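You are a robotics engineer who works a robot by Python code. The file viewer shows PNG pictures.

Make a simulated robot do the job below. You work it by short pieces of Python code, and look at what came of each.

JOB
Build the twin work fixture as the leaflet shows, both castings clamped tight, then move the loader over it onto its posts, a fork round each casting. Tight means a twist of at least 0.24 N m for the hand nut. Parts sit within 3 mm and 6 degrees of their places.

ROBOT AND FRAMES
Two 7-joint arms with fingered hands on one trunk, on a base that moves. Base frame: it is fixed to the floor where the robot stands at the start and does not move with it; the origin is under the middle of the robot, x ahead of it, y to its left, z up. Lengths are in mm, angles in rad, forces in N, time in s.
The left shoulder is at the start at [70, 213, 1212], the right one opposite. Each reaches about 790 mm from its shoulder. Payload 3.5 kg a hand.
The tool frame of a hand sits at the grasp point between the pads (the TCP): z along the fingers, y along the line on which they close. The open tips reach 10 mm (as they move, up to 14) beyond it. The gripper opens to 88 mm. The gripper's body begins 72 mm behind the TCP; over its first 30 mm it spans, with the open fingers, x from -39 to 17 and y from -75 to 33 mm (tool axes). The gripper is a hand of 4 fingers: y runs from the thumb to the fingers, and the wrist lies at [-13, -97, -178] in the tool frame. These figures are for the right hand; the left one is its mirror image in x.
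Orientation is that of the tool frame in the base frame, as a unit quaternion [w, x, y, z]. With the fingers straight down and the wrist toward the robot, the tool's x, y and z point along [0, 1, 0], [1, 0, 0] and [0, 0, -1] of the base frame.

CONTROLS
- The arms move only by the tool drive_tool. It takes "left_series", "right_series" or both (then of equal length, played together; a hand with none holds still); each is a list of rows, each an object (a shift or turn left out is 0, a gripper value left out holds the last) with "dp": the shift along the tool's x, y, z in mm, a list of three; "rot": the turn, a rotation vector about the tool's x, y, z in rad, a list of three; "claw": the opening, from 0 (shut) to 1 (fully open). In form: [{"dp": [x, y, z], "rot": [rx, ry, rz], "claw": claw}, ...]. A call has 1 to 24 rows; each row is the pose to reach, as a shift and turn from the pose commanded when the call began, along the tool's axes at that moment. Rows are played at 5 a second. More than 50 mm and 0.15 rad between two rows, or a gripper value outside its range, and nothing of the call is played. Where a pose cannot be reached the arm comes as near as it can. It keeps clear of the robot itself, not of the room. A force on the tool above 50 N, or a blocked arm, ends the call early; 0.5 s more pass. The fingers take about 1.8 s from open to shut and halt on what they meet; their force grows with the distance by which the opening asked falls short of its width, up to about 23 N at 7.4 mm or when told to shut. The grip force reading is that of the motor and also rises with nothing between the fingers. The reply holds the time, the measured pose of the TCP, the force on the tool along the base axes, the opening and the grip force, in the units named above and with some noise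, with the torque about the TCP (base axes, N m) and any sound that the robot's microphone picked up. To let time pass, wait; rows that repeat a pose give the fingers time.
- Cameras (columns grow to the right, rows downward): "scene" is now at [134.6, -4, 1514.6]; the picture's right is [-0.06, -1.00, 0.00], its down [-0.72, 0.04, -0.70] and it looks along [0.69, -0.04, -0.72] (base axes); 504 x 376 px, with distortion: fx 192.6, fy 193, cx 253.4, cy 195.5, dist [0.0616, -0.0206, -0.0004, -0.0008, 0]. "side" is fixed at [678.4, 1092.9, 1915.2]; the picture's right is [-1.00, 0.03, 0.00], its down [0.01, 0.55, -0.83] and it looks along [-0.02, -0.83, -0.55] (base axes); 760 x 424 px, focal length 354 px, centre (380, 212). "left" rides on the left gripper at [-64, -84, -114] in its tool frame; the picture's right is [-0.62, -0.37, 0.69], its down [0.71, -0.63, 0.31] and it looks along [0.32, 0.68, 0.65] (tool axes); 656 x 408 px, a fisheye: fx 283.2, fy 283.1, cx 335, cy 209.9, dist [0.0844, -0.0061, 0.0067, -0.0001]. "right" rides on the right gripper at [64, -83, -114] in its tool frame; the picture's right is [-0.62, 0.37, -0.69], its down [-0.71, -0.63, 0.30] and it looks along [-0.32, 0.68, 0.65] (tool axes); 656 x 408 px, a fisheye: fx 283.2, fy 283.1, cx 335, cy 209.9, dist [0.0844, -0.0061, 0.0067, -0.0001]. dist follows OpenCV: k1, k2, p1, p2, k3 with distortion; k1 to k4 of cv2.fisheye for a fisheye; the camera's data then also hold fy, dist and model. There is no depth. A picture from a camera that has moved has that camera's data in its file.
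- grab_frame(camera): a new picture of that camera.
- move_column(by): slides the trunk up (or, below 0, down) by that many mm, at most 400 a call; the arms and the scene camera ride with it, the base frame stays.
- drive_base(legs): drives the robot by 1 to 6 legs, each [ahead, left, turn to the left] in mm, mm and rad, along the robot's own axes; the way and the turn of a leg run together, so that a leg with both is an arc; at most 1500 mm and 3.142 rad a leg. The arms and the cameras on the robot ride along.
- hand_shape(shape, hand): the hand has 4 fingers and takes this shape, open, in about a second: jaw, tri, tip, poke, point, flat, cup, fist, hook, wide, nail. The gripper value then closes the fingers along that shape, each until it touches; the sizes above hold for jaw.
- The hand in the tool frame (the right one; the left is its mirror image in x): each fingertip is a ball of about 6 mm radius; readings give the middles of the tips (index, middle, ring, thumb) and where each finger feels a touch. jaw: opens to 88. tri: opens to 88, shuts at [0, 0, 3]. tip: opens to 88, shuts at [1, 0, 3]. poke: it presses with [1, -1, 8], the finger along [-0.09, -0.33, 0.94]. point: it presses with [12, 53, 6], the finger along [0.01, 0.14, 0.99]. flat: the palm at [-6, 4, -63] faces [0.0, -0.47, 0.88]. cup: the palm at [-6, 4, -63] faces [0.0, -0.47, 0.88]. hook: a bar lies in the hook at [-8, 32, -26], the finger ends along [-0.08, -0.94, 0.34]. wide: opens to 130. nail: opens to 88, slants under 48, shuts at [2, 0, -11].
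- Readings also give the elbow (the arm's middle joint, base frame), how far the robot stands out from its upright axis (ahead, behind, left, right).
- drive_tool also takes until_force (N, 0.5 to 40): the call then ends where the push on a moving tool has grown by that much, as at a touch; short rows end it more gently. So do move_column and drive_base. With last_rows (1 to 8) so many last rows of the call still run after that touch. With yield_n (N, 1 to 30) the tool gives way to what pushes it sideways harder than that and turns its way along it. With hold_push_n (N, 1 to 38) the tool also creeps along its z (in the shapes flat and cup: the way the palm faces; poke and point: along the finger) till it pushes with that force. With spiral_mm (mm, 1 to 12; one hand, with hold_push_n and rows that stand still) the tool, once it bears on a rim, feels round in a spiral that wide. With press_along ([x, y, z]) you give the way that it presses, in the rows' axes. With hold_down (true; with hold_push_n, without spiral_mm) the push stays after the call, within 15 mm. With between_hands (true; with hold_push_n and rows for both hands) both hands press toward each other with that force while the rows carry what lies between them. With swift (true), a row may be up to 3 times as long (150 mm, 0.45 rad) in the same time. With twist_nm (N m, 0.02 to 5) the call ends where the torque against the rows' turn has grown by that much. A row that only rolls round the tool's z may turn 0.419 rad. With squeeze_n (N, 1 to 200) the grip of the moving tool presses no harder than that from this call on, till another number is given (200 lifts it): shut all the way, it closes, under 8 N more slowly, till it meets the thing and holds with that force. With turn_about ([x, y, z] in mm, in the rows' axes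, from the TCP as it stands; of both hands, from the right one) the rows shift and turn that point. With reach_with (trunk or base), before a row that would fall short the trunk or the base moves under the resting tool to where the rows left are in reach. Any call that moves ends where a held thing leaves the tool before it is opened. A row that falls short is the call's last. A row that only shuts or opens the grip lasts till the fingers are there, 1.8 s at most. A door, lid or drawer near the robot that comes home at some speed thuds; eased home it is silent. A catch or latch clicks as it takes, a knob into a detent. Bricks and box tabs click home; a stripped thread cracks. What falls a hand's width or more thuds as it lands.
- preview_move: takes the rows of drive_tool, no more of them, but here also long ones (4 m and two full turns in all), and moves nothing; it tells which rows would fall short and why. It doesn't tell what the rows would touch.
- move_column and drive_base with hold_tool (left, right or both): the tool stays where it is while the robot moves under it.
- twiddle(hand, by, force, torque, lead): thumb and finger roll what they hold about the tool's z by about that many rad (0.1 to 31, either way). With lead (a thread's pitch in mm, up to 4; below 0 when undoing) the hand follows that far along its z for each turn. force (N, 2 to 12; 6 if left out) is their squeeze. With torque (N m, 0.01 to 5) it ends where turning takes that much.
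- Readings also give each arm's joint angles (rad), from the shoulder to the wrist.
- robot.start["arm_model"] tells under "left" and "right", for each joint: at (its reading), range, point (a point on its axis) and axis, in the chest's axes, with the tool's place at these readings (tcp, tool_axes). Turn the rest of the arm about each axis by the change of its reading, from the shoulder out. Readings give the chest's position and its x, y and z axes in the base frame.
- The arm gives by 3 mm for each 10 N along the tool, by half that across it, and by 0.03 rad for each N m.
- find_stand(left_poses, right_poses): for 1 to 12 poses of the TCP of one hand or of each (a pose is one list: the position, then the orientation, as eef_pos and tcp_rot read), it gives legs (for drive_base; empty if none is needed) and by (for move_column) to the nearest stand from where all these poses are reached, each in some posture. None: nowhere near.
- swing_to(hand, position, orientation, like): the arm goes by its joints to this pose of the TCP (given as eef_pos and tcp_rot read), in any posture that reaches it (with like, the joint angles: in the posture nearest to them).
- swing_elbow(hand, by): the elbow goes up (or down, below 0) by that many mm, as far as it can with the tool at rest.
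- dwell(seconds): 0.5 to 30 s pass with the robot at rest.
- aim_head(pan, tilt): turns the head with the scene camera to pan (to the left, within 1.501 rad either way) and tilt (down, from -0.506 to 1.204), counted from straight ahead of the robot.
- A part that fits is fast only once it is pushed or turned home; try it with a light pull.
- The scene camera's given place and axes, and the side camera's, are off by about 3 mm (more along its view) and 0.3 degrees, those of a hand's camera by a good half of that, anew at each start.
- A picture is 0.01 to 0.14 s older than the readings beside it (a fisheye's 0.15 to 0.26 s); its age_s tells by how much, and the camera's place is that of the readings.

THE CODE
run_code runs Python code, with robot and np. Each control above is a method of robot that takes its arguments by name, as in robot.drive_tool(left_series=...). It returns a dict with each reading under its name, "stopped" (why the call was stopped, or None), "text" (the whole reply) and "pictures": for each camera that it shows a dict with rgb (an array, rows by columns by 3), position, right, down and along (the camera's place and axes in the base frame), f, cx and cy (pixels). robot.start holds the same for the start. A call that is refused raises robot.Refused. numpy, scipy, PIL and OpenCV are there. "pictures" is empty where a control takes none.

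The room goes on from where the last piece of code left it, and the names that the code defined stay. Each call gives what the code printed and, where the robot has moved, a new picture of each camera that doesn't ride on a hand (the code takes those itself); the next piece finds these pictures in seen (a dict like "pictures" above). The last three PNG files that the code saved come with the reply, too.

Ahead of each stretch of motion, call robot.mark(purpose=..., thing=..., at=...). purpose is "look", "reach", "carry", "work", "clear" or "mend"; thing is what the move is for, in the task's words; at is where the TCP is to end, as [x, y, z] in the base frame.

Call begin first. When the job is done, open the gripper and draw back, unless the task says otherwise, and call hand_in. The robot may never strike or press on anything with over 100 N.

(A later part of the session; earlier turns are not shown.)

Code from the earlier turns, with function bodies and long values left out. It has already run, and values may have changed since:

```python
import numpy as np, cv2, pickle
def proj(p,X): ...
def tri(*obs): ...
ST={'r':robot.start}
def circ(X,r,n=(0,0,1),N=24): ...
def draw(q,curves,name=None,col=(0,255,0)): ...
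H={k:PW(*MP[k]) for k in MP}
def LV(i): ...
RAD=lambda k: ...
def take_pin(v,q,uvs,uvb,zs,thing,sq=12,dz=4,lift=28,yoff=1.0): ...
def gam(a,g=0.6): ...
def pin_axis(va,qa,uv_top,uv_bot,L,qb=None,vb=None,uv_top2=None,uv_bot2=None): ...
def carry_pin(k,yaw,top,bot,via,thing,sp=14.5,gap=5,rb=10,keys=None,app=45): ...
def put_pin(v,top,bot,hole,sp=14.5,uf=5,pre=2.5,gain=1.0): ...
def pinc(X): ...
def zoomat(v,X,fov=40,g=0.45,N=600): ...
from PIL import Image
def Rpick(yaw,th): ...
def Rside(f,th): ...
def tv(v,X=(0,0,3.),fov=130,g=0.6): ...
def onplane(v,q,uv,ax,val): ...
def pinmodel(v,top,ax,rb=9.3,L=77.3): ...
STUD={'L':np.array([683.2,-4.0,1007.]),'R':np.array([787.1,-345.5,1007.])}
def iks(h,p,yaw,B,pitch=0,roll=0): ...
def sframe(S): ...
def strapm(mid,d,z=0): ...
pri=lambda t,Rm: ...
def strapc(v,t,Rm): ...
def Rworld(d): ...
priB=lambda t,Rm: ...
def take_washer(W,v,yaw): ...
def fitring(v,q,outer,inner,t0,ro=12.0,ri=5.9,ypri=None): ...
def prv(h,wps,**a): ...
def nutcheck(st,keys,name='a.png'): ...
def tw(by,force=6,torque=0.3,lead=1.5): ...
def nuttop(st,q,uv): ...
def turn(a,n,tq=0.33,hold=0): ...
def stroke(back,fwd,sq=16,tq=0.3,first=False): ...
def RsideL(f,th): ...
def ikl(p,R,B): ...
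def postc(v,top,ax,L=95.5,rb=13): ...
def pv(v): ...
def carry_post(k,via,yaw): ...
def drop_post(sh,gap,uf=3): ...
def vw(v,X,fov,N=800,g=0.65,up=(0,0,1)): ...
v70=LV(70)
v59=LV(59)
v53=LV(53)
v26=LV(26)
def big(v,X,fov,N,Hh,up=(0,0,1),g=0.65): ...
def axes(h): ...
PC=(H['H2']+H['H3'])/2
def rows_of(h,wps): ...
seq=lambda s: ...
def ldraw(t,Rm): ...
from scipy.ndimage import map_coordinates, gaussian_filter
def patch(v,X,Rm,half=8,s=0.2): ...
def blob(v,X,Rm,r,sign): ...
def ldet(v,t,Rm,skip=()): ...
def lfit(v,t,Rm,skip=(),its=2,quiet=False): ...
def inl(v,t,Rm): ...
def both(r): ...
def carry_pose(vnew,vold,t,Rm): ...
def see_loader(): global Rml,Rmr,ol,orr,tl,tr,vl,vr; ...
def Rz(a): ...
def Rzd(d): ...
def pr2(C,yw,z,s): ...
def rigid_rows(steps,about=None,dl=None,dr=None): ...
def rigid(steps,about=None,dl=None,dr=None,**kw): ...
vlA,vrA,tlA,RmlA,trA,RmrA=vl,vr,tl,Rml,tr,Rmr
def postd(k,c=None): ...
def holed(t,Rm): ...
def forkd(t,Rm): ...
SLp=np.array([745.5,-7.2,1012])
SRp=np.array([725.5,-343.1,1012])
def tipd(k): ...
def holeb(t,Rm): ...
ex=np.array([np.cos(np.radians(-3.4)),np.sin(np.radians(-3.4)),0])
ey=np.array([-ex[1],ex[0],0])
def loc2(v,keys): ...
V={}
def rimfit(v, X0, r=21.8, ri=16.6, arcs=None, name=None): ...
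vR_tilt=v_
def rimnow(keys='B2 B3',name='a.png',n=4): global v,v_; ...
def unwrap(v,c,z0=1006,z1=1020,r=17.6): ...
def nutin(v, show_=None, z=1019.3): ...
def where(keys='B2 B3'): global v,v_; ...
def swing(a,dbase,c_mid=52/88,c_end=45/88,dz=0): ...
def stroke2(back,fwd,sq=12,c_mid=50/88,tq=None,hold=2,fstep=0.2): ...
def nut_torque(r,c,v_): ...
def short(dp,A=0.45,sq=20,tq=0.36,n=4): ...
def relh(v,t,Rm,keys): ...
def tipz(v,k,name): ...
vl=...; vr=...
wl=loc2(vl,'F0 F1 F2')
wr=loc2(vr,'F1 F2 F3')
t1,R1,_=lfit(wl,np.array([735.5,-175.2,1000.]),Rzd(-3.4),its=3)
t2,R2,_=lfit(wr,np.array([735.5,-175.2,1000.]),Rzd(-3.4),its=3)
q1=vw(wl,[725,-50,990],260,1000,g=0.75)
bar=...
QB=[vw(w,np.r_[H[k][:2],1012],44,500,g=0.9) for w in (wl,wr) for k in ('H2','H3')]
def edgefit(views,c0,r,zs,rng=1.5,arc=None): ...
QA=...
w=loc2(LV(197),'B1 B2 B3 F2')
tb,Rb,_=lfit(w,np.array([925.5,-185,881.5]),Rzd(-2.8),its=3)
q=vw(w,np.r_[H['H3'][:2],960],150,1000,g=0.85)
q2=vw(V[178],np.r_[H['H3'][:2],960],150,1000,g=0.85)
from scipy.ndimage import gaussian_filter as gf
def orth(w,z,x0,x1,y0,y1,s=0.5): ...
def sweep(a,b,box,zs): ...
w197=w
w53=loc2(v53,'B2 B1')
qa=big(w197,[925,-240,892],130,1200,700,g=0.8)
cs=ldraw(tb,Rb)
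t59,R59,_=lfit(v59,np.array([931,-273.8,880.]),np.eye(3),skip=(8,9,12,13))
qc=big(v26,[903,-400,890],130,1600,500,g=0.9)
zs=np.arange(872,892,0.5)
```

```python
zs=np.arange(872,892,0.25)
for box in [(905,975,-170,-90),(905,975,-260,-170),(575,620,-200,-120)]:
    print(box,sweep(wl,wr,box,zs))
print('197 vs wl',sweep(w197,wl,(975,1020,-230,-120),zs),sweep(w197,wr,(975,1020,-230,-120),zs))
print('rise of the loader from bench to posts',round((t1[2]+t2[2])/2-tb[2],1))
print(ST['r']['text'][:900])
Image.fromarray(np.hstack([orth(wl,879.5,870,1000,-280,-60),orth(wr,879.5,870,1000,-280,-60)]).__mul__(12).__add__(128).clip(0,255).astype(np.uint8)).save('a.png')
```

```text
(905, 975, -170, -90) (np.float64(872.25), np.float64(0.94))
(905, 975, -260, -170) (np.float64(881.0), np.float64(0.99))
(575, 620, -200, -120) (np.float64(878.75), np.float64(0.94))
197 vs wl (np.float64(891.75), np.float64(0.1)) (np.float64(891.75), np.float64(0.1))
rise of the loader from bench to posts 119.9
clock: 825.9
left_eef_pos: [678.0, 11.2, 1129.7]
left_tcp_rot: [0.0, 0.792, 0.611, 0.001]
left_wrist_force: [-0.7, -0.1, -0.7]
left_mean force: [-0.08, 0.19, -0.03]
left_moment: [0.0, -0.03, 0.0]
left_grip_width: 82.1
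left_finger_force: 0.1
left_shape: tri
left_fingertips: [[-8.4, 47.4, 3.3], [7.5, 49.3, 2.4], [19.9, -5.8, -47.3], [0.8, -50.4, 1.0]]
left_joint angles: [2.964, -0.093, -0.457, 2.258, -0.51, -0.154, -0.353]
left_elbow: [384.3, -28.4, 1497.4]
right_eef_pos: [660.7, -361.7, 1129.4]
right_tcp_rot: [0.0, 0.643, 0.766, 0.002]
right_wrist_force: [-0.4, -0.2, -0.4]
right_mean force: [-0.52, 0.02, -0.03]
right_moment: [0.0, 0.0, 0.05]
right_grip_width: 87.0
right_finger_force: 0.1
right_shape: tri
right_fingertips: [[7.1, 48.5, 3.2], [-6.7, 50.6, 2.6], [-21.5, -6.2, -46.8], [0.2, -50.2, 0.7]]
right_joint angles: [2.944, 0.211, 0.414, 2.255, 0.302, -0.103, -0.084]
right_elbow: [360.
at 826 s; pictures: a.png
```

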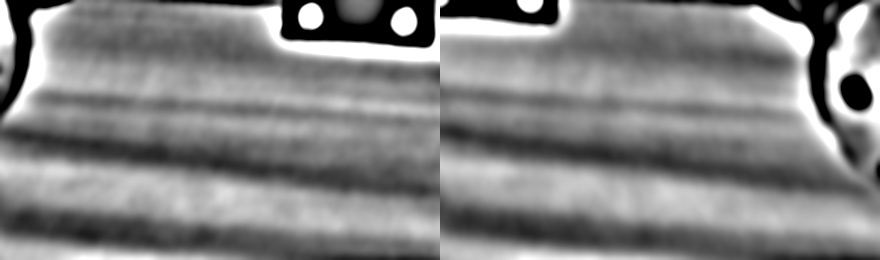

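```python
zs=np.arange(872,892,0.25); zp=np.arange(895,909,0.25)
w70=loc2(v70,'B2 B3')
for nm,a_,b_ in (('53/70',w53,w70),('wr/70',wr,w70),('wl/70',wl,w70)):
    print(nm,'plate',sweep(a_,b_,(800,836,-255,-190),zp) if nm=='53/70' else '', 'bench',[sweep(a_,b_,box,zs) for box in [(990,1070,-160,-100),(1000,1090,-130,-70),(862,896,-200,-130)]])
# plate's front face in the low view 173 and 151/152
w152=loc2(LV(151),'F3 F2 B3')
cor=H['F3']-ex*12-ey*12
def prect(z): 
    a=H['F3']-ex*12.0-ey*12.0; b=H['B3']+ex*12-ey*12; c=H['F0']-ex*12+ey*12
    return np.array([np.r_[c[:2],z],np.r_[a[:2],z],np.r_[b[:2],z]])
def dense(P): return np.vstack([np.linspace(P[i],P[i+1],40) for i in range(len(P)-1)])
q=vw(w152,cor+[25,10,-10],110,1000,g=0.8)
Image.fromarray(np.hstack([q['rgb'],draw(q,[dense(prect(902.1))[20:60],dense(prect(882))[20:60]])])).save('a.png')
```

```text
locate [ 0.6  -0.58  0.39 -0.64 -0.48  0.4 ] res mm [('B2', [0.0, -0.1]), ('B3', [-0.1, 0.2])]
locate [ 0.03  0.01  0.2  -0.05 -0.01  0.22] res mm [('B2', [0.1, -0.1]), ('B3', [-0.1, 0.1])]
53/70 plate (np.float64(908.75), np.float64(0.19)) bench [(np.float64(879.75), np.float64(1.0)), (np.float64(880.0), np.float64(0.99)), (np.float64(881.75), np.float64(0.57))]
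wr/70 plate  bench [(np.float64(879.5), np.float64(0.99)), (np.float64(879.75), np.float64(0.99)), (np.float64(877.5), np.float64(0.45))]
wl/70 plate  bench [(np.float64(880.25), np.float64(1.0)), (np.float64(880.5), np.float64(0.99)), (np.float64(878.5), np.float64(0.33))]
locate [-2.1  -1.09 -0.02 -0.3   0.26  0.03] res mm [('F3', [0.1, 0.1]), ('F2', [0.1, -0.1]), ('B3', [-0.3, 0.2])]
locate [-0.24 -0.28  0.2  -0.02 -0.06 -0.11] res mm [('F3', [0.0, -0.0]), ('F2', [0.0, -0.0]), ('B3', [-0.1, 0.1])]
at 826 s; pictures: a.png
```

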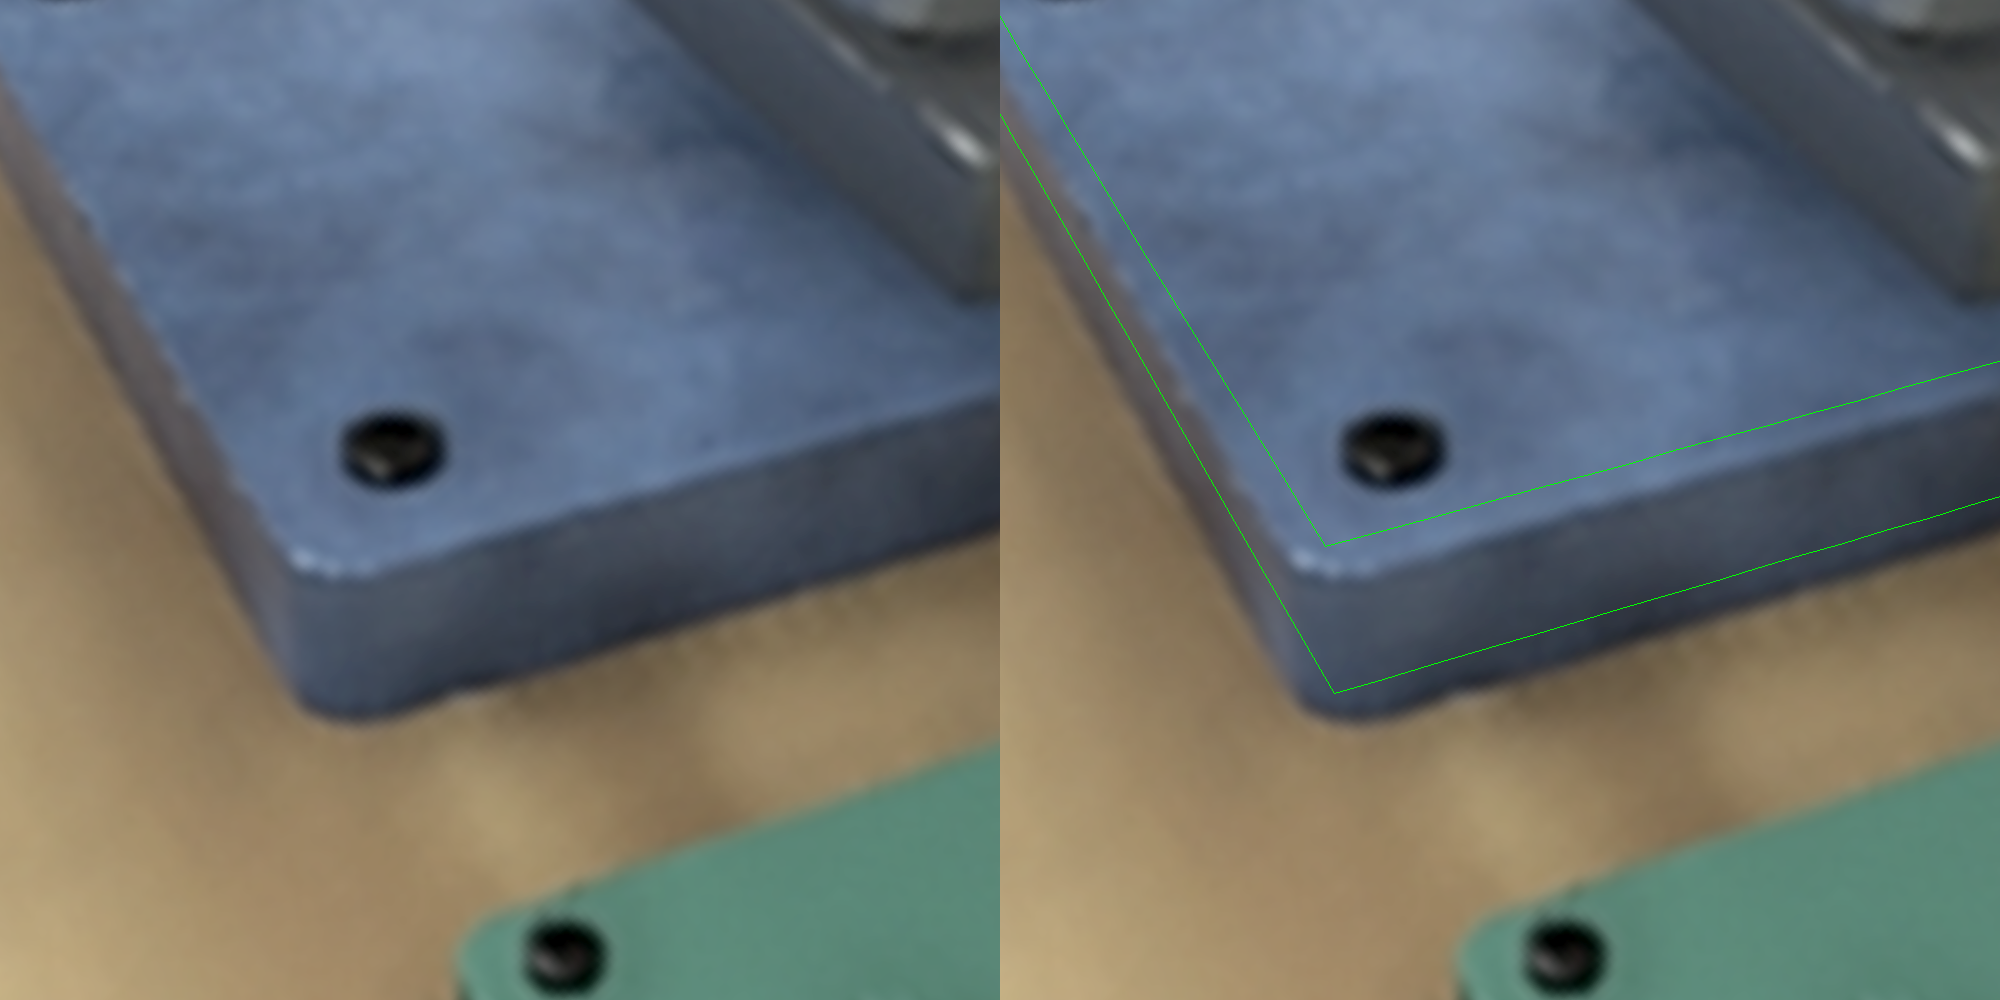

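Request:
hand_in()

```text
Handed in.
```

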